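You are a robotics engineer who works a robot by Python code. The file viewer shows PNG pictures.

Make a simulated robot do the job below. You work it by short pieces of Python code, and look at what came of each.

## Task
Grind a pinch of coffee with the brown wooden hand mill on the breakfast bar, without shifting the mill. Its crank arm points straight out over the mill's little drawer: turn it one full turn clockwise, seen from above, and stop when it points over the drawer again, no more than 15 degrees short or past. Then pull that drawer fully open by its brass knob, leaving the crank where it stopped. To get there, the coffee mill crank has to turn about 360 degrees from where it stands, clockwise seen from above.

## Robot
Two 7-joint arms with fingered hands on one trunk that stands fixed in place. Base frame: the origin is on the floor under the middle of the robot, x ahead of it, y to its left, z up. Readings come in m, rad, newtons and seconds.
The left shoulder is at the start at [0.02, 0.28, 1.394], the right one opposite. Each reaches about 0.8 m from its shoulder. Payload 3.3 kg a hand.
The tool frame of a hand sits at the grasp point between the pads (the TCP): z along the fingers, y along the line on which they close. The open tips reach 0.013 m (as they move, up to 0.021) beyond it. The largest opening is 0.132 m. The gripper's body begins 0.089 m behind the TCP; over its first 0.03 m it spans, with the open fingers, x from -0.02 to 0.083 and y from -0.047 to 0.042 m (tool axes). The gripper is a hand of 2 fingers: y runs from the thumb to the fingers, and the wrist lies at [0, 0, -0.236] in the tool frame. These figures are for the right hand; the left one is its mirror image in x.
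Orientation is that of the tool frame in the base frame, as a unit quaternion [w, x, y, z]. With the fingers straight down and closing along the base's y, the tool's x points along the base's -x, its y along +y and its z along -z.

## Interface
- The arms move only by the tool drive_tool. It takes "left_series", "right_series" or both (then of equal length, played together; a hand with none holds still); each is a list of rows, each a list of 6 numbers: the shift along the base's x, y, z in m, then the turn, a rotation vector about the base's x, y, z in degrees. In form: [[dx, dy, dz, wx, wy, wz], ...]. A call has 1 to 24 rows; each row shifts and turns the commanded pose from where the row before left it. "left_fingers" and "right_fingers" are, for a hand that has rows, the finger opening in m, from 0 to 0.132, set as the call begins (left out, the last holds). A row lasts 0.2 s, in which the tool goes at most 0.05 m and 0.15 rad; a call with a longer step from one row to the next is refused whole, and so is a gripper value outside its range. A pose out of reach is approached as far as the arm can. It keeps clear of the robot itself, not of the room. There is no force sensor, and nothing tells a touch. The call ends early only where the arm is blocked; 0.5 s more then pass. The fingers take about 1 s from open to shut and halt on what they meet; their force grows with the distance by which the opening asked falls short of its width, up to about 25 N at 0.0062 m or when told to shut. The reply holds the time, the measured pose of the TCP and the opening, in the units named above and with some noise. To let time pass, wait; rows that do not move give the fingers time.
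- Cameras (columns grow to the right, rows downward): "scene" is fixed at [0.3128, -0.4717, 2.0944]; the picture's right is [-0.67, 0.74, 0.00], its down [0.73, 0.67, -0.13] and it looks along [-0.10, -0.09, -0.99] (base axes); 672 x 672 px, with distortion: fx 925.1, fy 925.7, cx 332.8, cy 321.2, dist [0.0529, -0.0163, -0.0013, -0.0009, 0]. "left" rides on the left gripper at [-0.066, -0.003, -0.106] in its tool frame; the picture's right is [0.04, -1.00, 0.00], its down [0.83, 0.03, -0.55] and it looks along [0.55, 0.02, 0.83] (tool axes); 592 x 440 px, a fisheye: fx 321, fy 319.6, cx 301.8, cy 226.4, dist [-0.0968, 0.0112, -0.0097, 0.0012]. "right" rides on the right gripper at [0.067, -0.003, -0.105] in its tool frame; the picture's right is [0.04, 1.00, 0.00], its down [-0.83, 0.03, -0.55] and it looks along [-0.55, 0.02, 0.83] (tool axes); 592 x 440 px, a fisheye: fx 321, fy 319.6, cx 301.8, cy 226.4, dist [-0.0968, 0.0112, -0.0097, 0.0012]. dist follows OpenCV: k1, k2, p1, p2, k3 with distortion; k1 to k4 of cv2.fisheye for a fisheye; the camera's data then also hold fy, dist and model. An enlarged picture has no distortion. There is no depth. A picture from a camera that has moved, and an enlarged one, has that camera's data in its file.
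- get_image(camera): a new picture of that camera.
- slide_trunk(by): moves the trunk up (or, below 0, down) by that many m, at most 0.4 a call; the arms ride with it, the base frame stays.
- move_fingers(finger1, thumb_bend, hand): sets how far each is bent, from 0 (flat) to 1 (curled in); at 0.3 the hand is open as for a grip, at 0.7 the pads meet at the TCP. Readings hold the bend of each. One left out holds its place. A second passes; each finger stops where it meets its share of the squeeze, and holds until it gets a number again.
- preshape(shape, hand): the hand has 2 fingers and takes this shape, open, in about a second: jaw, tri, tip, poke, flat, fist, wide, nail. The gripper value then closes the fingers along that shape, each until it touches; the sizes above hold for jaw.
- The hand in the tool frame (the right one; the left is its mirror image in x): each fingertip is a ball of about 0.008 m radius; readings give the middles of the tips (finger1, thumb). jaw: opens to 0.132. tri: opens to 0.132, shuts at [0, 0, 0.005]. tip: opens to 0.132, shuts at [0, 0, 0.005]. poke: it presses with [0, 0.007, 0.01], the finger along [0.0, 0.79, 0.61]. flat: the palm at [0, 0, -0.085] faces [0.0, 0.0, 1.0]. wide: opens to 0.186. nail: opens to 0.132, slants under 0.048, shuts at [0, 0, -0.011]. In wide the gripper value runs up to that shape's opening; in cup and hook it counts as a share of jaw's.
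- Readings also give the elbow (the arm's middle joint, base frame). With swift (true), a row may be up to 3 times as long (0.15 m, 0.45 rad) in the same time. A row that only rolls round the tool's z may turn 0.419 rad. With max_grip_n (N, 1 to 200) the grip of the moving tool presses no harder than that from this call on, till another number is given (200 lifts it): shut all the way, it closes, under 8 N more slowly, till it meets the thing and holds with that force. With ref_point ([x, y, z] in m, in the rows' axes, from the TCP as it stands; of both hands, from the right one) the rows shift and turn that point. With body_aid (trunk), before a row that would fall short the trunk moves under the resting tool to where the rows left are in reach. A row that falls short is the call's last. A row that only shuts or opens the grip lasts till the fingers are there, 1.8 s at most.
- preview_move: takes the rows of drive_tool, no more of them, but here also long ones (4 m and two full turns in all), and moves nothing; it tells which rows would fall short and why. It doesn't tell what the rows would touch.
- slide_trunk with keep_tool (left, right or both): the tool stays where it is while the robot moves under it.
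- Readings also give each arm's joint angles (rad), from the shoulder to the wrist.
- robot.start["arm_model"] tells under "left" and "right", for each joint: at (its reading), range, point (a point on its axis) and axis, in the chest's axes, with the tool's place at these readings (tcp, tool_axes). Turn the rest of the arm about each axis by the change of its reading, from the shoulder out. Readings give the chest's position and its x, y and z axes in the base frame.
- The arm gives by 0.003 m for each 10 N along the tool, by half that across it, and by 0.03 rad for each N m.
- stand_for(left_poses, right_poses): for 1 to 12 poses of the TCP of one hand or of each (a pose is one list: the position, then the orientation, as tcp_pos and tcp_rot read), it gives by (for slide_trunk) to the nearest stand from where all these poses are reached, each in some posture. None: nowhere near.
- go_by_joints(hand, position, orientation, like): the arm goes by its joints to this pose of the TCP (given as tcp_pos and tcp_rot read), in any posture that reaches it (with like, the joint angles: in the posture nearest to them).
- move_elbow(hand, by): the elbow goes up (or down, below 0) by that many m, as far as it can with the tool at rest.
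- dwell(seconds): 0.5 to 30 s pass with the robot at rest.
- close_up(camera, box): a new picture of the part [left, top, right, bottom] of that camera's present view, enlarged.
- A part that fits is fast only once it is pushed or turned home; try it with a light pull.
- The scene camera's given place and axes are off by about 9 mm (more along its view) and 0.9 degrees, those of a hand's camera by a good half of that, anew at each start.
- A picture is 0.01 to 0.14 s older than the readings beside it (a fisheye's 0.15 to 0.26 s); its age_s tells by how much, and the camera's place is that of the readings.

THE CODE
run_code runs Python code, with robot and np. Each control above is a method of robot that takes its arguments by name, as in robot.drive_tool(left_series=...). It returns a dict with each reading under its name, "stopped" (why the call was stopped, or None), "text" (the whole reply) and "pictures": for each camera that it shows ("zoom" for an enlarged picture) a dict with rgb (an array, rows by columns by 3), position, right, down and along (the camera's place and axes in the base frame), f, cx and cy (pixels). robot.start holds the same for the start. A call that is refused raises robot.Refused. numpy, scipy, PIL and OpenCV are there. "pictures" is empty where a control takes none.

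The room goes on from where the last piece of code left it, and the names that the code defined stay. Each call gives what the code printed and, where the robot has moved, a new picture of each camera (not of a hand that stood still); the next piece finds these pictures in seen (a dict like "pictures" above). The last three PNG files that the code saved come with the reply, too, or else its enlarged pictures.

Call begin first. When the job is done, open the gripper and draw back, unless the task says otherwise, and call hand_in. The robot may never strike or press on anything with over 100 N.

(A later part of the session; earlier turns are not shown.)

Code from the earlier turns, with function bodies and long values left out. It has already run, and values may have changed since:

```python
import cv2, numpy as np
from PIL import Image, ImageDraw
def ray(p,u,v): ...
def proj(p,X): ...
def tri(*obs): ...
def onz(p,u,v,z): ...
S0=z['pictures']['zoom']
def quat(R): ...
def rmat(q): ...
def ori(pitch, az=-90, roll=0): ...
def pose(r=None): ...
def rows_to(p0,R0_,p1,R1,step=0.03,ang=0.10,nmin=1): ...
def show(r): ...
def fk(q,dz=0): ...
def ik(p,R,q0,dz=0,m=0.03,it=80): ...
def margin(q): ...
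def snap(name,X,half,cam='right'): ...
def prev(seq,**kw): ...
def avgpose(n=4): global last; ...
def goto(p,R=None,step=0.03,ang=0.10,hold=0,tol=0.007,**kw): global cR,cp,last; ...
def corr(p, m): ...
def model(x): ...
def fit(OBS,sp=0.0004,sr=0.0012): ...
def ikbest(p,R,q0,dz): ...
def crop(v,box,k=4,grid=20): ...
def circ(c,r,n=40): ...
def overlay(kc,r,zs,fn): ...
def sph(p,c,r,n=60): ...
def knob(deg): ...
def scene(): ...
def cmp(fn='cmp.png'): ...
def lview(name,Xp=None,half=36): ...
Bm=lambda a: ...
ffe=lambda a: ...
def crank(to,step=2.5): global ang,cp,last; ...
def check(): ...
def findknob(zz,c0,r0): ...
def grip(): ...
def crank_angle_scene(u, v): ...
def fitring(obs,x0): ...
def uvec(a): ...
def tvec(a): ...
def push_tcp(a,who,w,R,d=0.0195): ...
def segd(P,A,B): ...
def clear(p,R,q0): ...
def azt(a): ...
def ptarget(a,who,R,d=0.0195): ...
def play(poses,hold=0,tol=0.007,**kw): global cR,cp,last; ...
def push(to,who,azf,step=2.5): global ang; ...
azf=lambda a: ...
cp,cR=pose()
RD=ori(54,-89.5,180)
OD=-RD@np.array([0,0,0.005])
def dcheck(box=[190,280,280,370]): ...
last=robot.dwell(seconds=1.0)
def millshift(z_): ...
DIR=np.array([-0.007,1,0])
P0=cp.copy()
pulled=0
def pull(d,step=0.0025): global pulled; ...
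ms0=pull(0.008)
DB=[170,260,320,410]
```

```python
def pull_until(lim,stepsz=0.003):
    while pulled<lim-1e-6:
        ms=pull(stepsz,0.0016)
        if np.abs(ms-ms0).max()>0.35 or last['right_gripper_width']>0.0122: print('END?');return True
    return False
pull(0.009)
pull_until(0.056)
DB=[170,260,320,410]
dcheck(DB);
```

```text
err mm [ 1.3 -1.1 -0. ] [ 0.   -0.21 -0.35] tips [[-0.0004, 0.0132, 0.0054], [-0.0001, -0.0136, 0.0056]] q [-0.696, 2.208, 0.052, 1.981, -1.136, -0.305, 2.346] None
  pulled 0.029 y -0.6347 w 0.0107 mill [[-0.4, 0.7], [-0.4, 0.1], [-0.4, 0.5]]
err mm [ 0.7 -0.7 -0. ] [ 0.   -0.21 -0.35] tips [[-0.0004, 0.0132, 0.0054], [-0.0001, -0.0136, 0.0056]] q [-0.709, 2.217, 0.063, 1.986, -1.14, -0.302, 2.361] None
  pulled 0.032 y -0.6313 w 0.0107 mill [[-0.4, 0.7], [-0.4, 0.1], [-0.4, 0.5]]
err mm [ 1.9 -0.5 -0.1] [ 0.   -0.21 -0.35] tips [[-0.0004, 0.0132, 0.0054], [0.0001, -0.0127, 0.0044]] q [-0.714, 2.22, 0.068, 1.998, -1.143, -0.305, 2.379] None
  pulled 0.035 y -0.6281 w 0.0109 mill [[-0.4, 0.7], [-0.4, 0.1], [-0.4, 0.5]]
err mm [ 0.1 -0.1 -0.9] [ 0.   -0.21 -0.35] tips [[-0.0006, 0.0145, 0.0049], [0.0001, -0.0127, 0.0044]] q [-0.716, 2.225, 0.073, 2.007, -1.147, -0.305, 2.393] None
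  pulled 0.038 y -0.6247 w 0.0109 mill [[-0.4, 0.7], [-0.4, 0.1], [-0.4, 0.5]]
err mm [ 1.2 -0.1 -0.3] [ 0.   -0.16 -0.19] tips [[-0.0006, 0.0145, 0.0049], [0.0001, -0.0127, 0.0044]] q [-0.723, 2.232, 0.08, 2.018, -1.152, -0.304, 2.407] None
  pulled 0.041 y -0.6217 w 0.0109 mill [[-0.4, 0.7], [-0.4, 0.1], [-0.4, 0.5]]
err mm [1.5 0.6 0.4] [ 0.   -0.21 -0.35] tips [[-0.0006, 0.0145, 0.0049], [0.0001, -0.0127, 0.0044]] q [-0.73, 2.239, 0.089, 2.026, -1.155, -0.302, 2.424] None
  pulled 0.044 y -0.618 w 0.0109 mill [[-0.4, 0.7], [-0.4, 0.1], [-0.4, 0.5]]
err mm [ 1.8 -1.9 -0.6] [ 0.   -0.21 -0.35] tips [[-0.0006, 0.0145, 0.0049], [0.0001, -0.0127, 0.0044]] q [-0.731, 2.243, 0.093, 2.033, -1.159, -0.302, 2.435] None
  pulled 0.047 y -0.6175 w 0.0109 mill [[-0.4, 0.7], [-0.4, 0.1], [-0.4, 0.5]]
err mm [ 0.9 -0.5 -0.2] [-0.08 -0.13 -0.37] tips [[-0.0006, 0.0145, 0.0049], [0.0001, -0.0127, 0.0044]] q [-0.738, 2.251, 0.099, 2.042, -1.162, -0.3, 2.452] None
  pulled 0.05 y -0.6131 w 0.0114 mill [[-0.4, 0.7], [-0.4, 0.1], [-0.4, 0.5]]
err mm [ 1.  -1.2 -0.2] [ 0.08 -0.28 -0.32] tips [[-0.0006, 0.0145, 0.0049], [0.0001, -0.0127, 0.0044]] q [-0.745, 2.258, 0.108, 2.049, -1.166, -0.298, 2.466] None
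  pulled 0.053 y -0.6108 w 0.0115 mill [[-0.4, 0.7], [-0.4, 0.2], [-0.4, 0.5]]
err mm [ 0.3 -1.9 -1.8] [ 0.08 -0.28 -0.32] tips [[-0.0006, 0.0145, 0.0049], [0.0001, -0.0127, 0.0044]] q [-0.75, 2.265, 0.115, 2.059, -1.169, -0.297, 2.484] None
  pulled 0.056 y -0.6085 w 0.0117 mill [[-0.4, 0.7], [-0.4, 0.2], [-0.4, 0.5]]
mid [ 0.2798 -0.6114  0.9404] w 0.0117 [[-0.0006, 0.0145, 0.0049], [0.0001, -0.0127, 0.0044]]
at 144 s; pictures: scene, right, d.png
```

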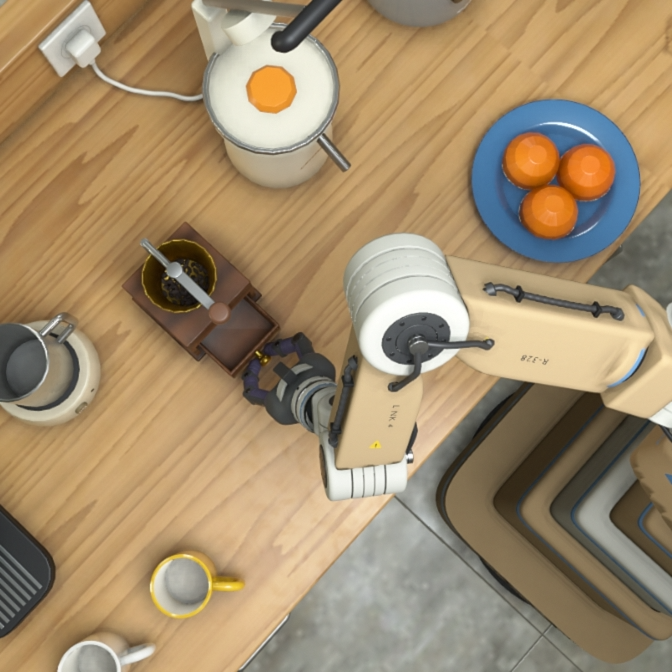

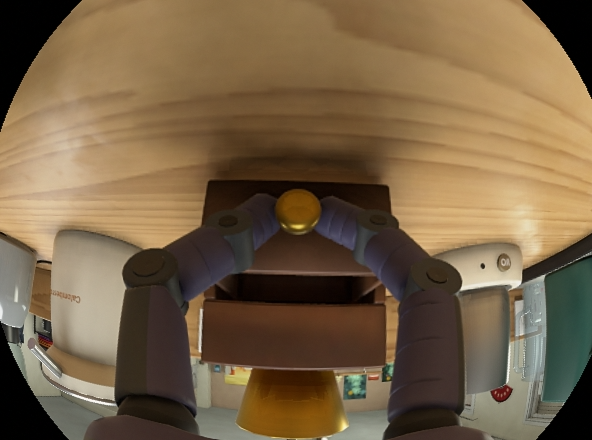

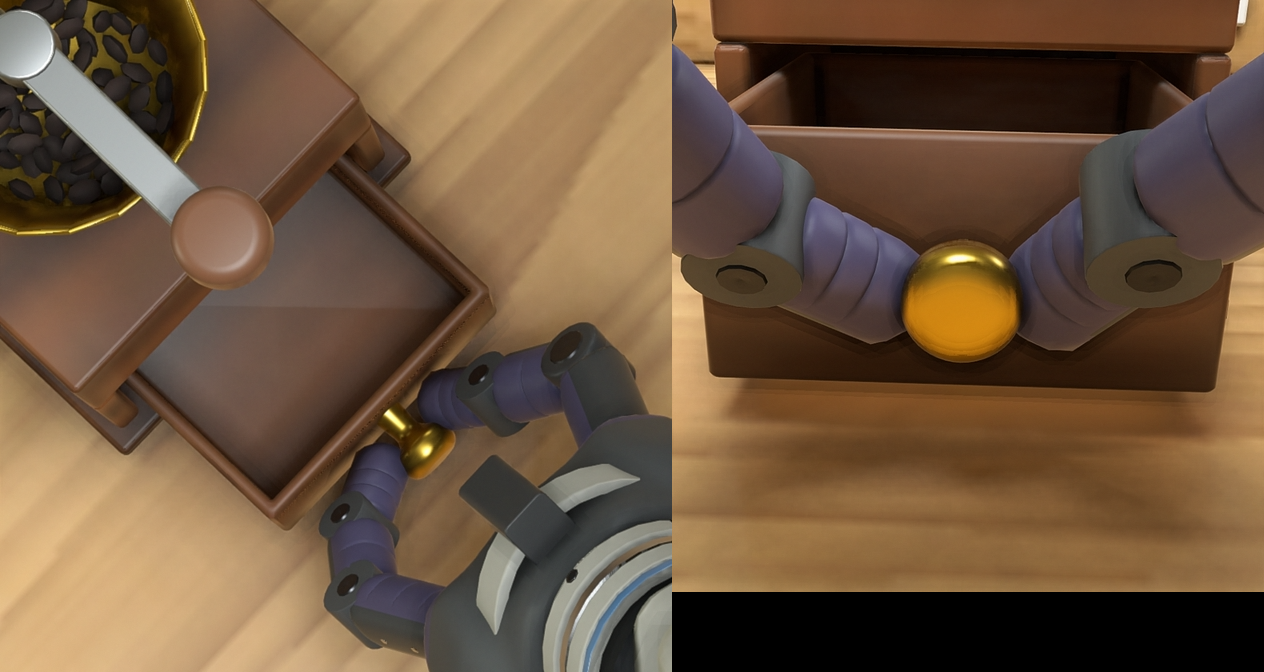

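```python
DB=[190,280,340,430]
def dz_(): return robot.close_up(camera='scene',box=DB)['pictures']['zoom']
D0=dz_();Zs=robot.close_up(camera='scene',box=[170,260,320,410])['pictures']['zoom']
cw=[onz(Zs,487,290,0.962),onz(Zs,275,515,0.962)];cuv=[proj(D0,c).round().astype(int) for c in cw];print(cw,cuv)
def drawer_move():
    z_=dz_();g0=cv2.cvtColor(D0['rgb'],cv2.COLOR_RGB2GRAY).astype(np.float32);g1=cv2.cvtColor(z_['rgb'],cv2.COLOR_RGB2GRAY).astype(np.float32);out=[]
    for (u,v) in cuv:
        T=g0[v-22:v+22,u-22:u+22];S=g1[v-42:v+130,u-42:u+140]
        m=cv2.matchTemplate(S,T,cv2.TM_CCOEFF_NORMED);j,i=np.unravel_index(m.argmax(),m.shape)
        out.append(round(float((onz(D0,u+i-20,v+j-20,0.962)-onz(D0,u,v,0.962))[1]*1000),1))
    return out
P0=P0+[0.0005,0,0]
prevd=0
for k in range(6):
    ms=pull(0.0025,0.0013);dm=drawer_move();print('  drawer',dm)
    if np.abs(ms-ms0).max()>0.35 or last['right_gripper_width']>0.0135 or np.mean(dm)-prevd<1.0: print('END?');break
    prevd=np.mean(dm)
dcheck([170,260,320,410]);
```

```text
[array([ 0.2478, -0.6205,  0.962 ]), array([ 0.3323, -0.6214,  0.962 ])] [array([398, 200]), array([186, 425])]
err mm [ 0.9 -0.7 -1.3] [ 0.08 -0.28 -0.32] tips [[-0.0006, 0.0145, 0.0049], [0.0001, -0.0127, 0.0044]] q [-0.756, 2.272, 0.12, 2.065, -1.173, -0.295, 2.494] None
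  pulled 0.0585 y -0.6048 w 0.0117 mill [[-0.4, 0.7], [-0.4, 0.2], [-0.4, 0.5]]
  drawer [2.4, 2.3]
err mm [ 0.5 -0.6  0.4] [ 0.08 -0.13 -0.37] tips [[0.0002, 0.0133, 0.0054], [0.0001, -0.0127, 0.0044]] q [-0.761, 2.278, 0.126, 2.066, -1.175, -0.291, 2.503] None
  pulled 0.061 y -0.6022 w 0.0118 mill [[-0.4, 0.7], [-0.4, 0.2], [-0.4, 0.5]]
  drawer [4.1, 4.1]
err mm [ 1.9 -0.4 -0.4] [ 0.08 -0.28 -0.32] tips [[0.0002, 0.0133, 0.0054], [0.0001, -0.0127, 0.0044]] q [-0.766, 2.285, 0.133, 2.079, -1.178, -0.291, 2.522] None
  pulled 0.0635 y -0.5995 w 0.0118 mill [[-0.4, 0.7], [-0.4, 0.2], [-0.4, 0.5]]
  drawer [7.7, 7.6]
err mm [ 0.6 -0.4 -1.2] [ 0.08 -0.13 -0.37] tips [[0.0002, 0.0133, 0.0054], [-0.0003, -0.0143, 0.005]] q [-0.773, 2.293, 0.141, 2.082, -1.182, -0.288, 2.534] None
  pulled 0.066 y -0.597 w 0.0119 mill [[-0.4, 0.7], [-0.4, 0.2], [-0.4, 0.5]]
  drawer [10.2, 10.1]
err mm [ 1.  -0.1 -0. ] [ 0.08 -0.28 -0.32] tips [[0.0002, 0.0133, 0.0054], [-0.0003, -0.0143, 0.005]] q [-0.777, 2.297, 0.145, 2.087, -1.183, -0.288, 2.541] None
  pulled 0.0685 y -0.5942 w 0.0119 mill [[-0.4, 0.7], [-0.4, 0.2], [-0.4, 0.5]]
  drawer [11.8, 11.7]
err mm [ 0.2 -1.1 -1. ] [-0.18 -0.18 -0.27] tips [[0.0002, 0.0133, 0.0054], [0.0003, -0.013, 0.0044]] q [-0.778, 2.3, 0.148, 2.094, -1.185, -0.288, 2.552] None
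  pulled 0.071 y -0.5927 w 0.0119 mill [[-0.4, 0.7], [-0.4, 0.2], [-0.4, 0.5]]
  drawer [13.3, 13.2]
mid [ 0.2794 -0.5954  0.9407] w 0.0119 [[0.0002, 0.0133, 0.0054], [0.0003, -0.013, 0.0044]]
at 149 s; pictures: scene, right, d.png
```

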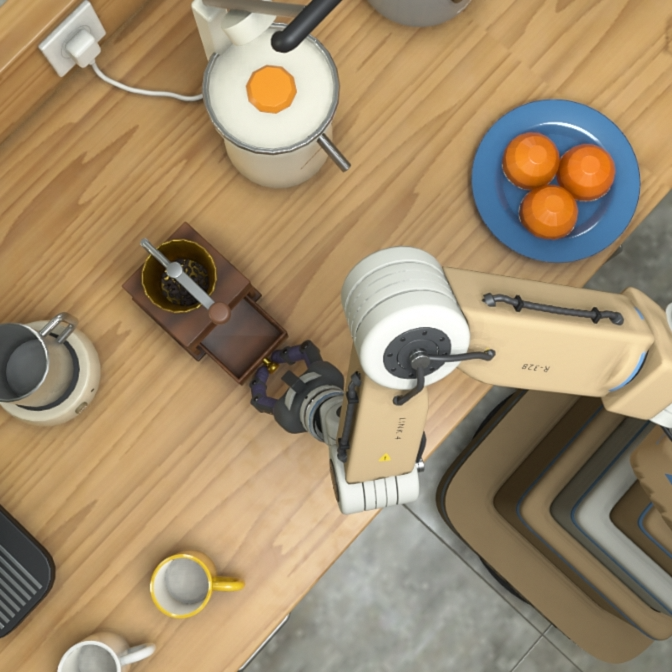

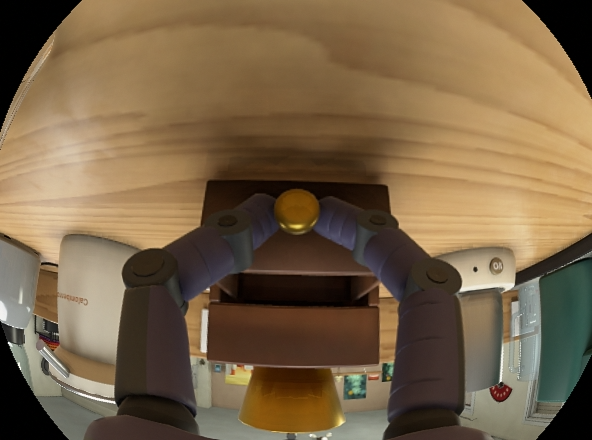

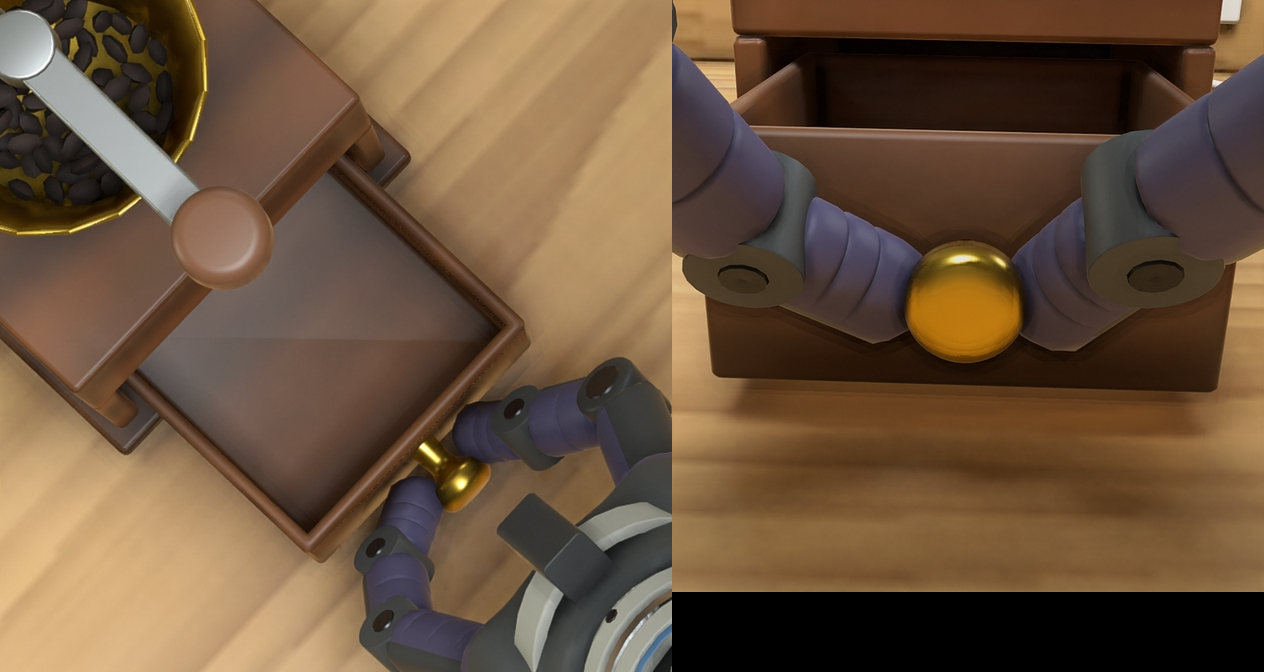

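```python
prevd=13.25;slow=0
for k in range(6):
    ms=pull(0.002,0.001);dm=drawer_move();print('  drawer',dm)
    slow=slow+1 if np.mean(dm)-prevd<0.7 else 0
    if np.abs(ms-ms0).max()>0.35 or last['right_gripper_width']>0.0138 or slow>=2: print('END?');break
    prevd=np.mean(dm)
dcheck([170,260,320,410]);
```

```text
err mm [ 0.4 -2.9 -1.1] [-0.15 -0.05 -0.4 ] tips [[0.0002, 0.0133, 0.0054], [0.0002, -0.0137, 0.0047]] q [-0.784, 2.307, 0.152, 2.101, -1.19, -0.29, 2.564] None
  pulled 0.073 y -0.5925 w 0.0115 mill [[-0.2, 1.6], [-0.2, 1.4], [-0.2, 1.6]]
  drawer [14.1, 14.4]
END?
mid [ 0.2792 -0.5953  0.9405] w 0.0115 [[0.0002, 0.0133, 0.0054], [0.0002, -0.0137, 0.0047]]
at 150 s; pictures: scene, d.png
```

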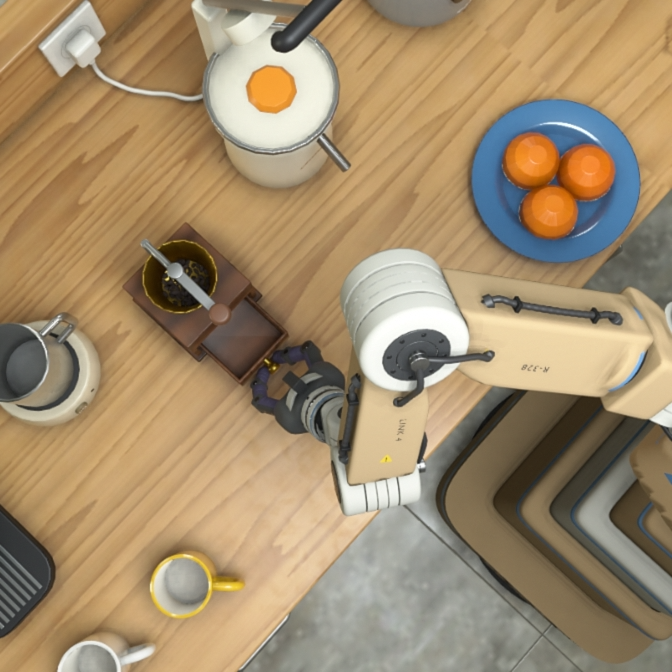

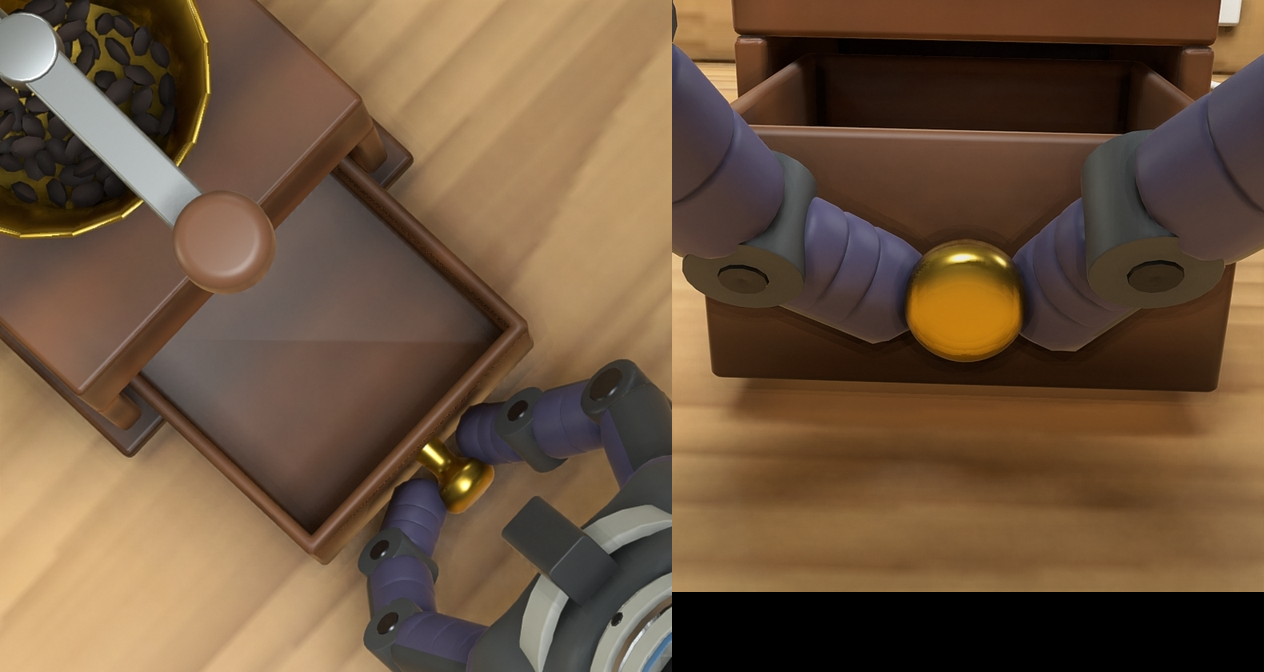

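```python
last=robot.drive_tool(right_series=[[0.]*6]*7,right_fingers=0.036);show(last)
goto(cp+[0,0.015,0.012],step=0.006)
goto(cp+[0.02,0.015,0.09],step=0.02)
goto(cp+[0.04,0.02,0.04],ori(62,-85,180),step=0.02,right_fingers=0.08,hold=2)
last=robot.dwell(seconds=1.5)
print('drawer',drawer_move());z_=cmp();print('mill',millshift(z_).round(1))
Image.fromarray(robot.close_up(camera='scene',box=[110,200,320,410])['pictures']['zoom']['rgb']).save('fin.png')
```

```text
t 151.9 stopped None pos [0.2803, -0.5906, 0.946] rot [0.221, 0.671, 0.674, -0.217] w 0.0356 
 q [-0.782, 2.307, 0.154, 2.105, -1.187, -0.29, 2.566] elbow [0.186, -0.4945, 1.3525] chest [0.0083, -0.0022, 1.2333]
t 153.2 stopped None pos [0.2801, -0.5762, 0.9587] rot [0.221, 0.671, 0.674, -0.217] w 0.0356 
 q [-0.756, 2.342, 0.178, 2.157, -1.22, -0.253, 2.625] elbow [0.1858, -0.4843, 1.3631] chest [0.0082, -0.002, 1.2333]
 err [ 0.0011 -0.0016  0.0009] [-0.0747 -0.2334 -0.1687]
t 154.7 stopped None pos [0.3, -0.5598, 1.0478] rot [0.22, 0.671, 0.675, -0.216] w 0.0355 
 q [-0.496, 2.435, 0.236, 2.157, -1.333, 0.024, 2.534] elbow [0.1598, -0.4641, 1.4159] chest [0.0081, -0.0017, 1.2333]
 err [ 0.001  -0.0002 -0.    ] [ 0.1043 -0.2075 -0.0918]
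t 155.9 stopped None pos [0.3385, -0.5405, 1.0886] rot [0.18, 0.657, 0.713, -0.166] w 0.079 
 q [-0.405, 2.456, 0.29, 1.97, -1.316, 0.234, 2.26] elbow [0.1403, -0.4561, 1.4333] chest [0.0082, -0.0019, 1.2333]
 err [-0.0005 -0.0009  0.0008] [-0.3471 -0.0181 -0.3214]
drawer [14.5, 14.4]
mill [[-0.2  1.6]
 [-0.2  1.4]
 [-0.2  1.6]]
at 157 s; pictures: scene, right, cmp.png, fin.png
```

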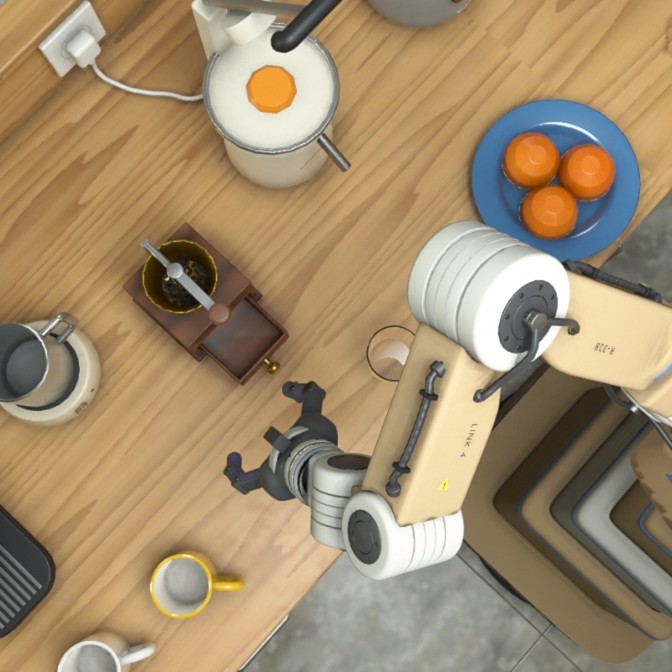

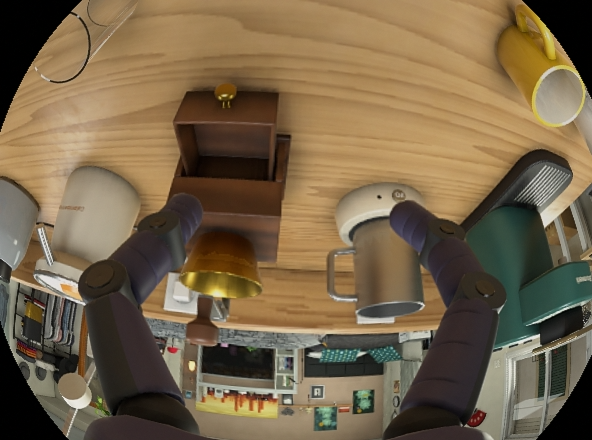

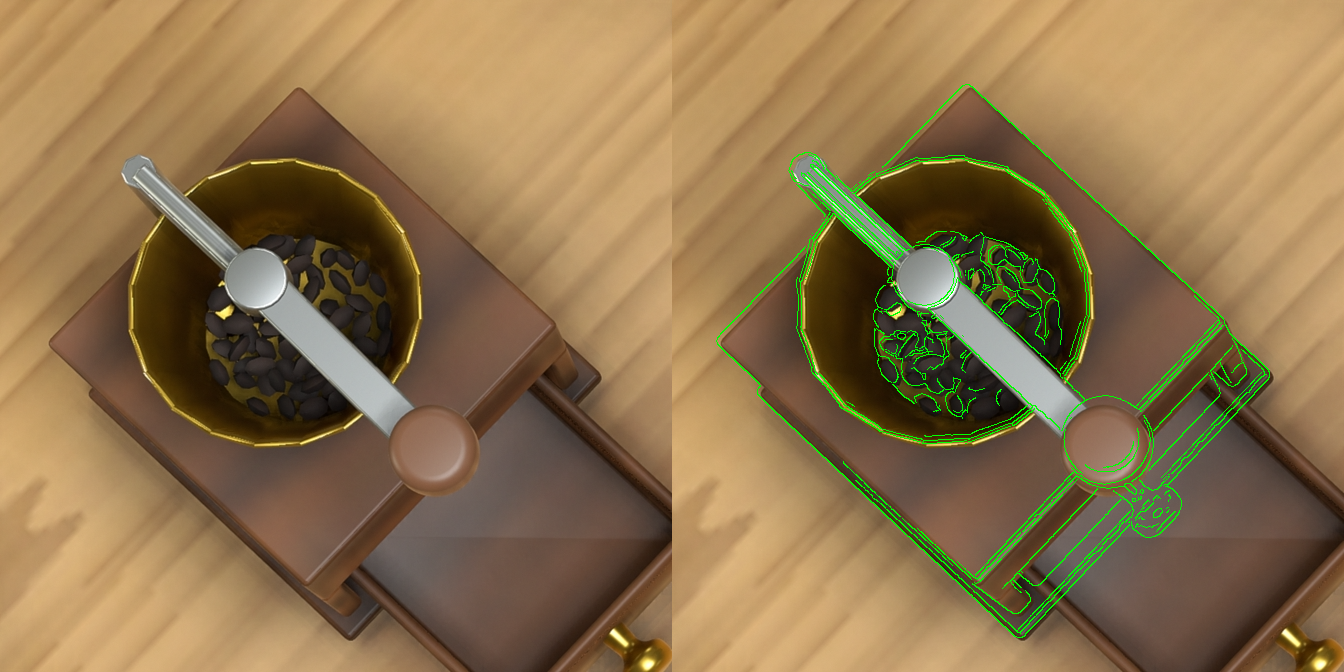

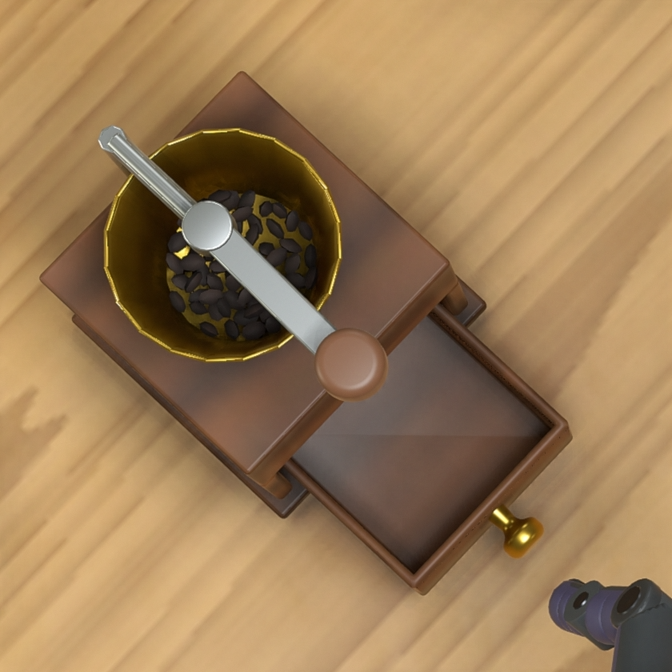

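```python
last=robot.slide_trunk(by=0.12);cp,cR=pose()
last=robot.drive_tool(right_series=[[0.]*6]*5,right_fingers=0.132);show(last)
print('drawer',drawer_move(),'mill',millshift(scene()).round(1).tolist())
```

```text
t 161.2 stopped None pos [0.3407, -0.5416, 1.2081] rot [0.181, 0.657, 0.713, -0.166] w 0.1311 
 q [-0.428, 2.475, 0.279, 1.948, -1.297, 0.244, 2.253] elbow [0.1469, -0.4552, 1.5503] chest [0.0055, -0.0026, 1.3527]
drawer [14.5, 14.4] mill [[-0.2, 1.6], [-0.2, 1.4], [-0.2, 1.6]]
at 161 s; pictures: scene, right, left, 311_zoom.png, 312_zoom.png
```

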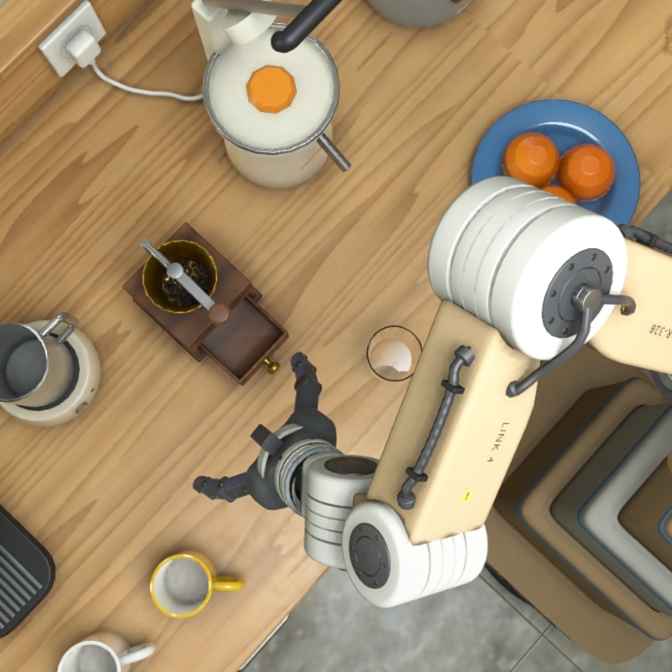

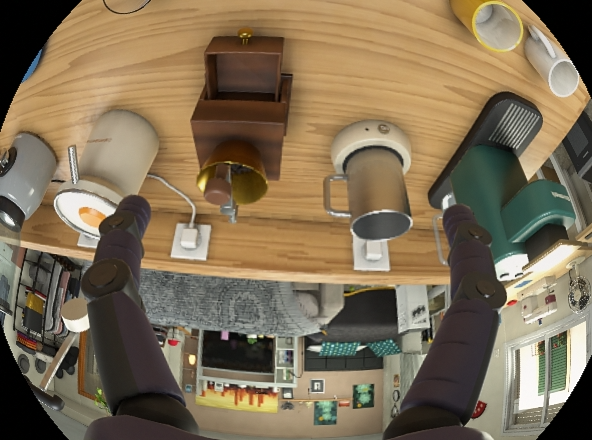

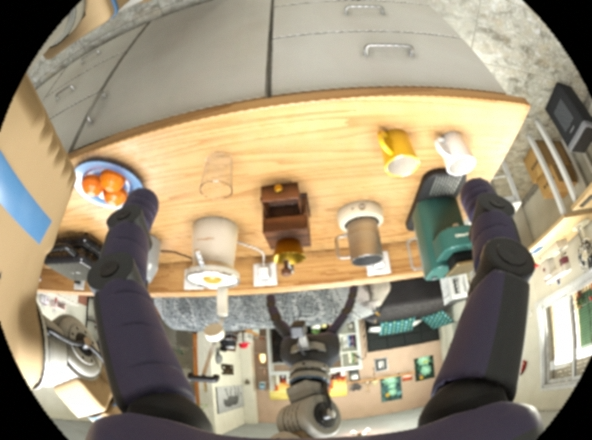

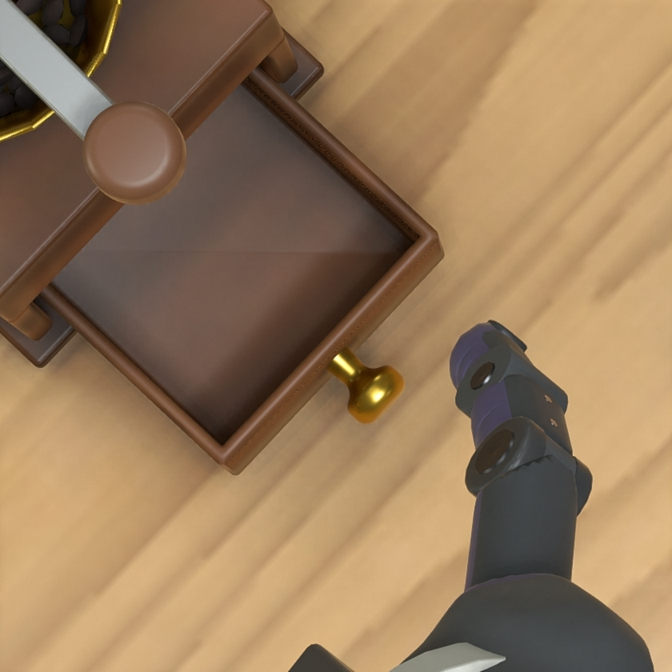

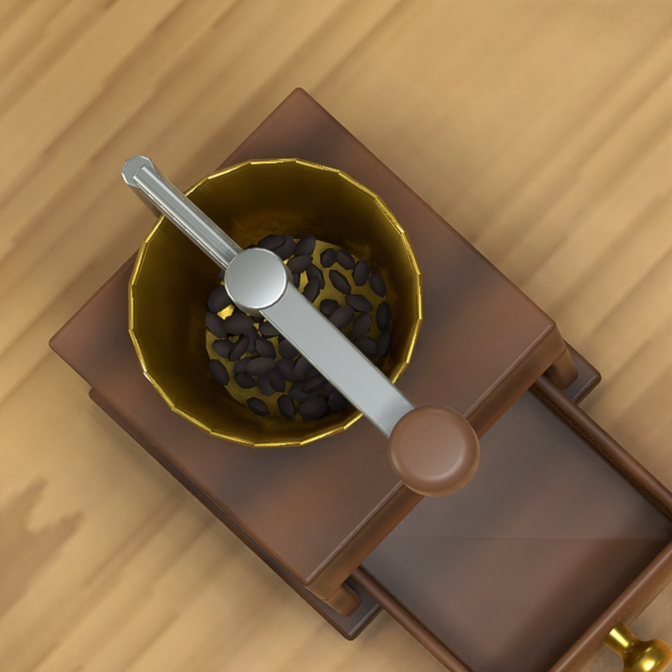

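Request:
hand_in()

```text
Handed in.
```

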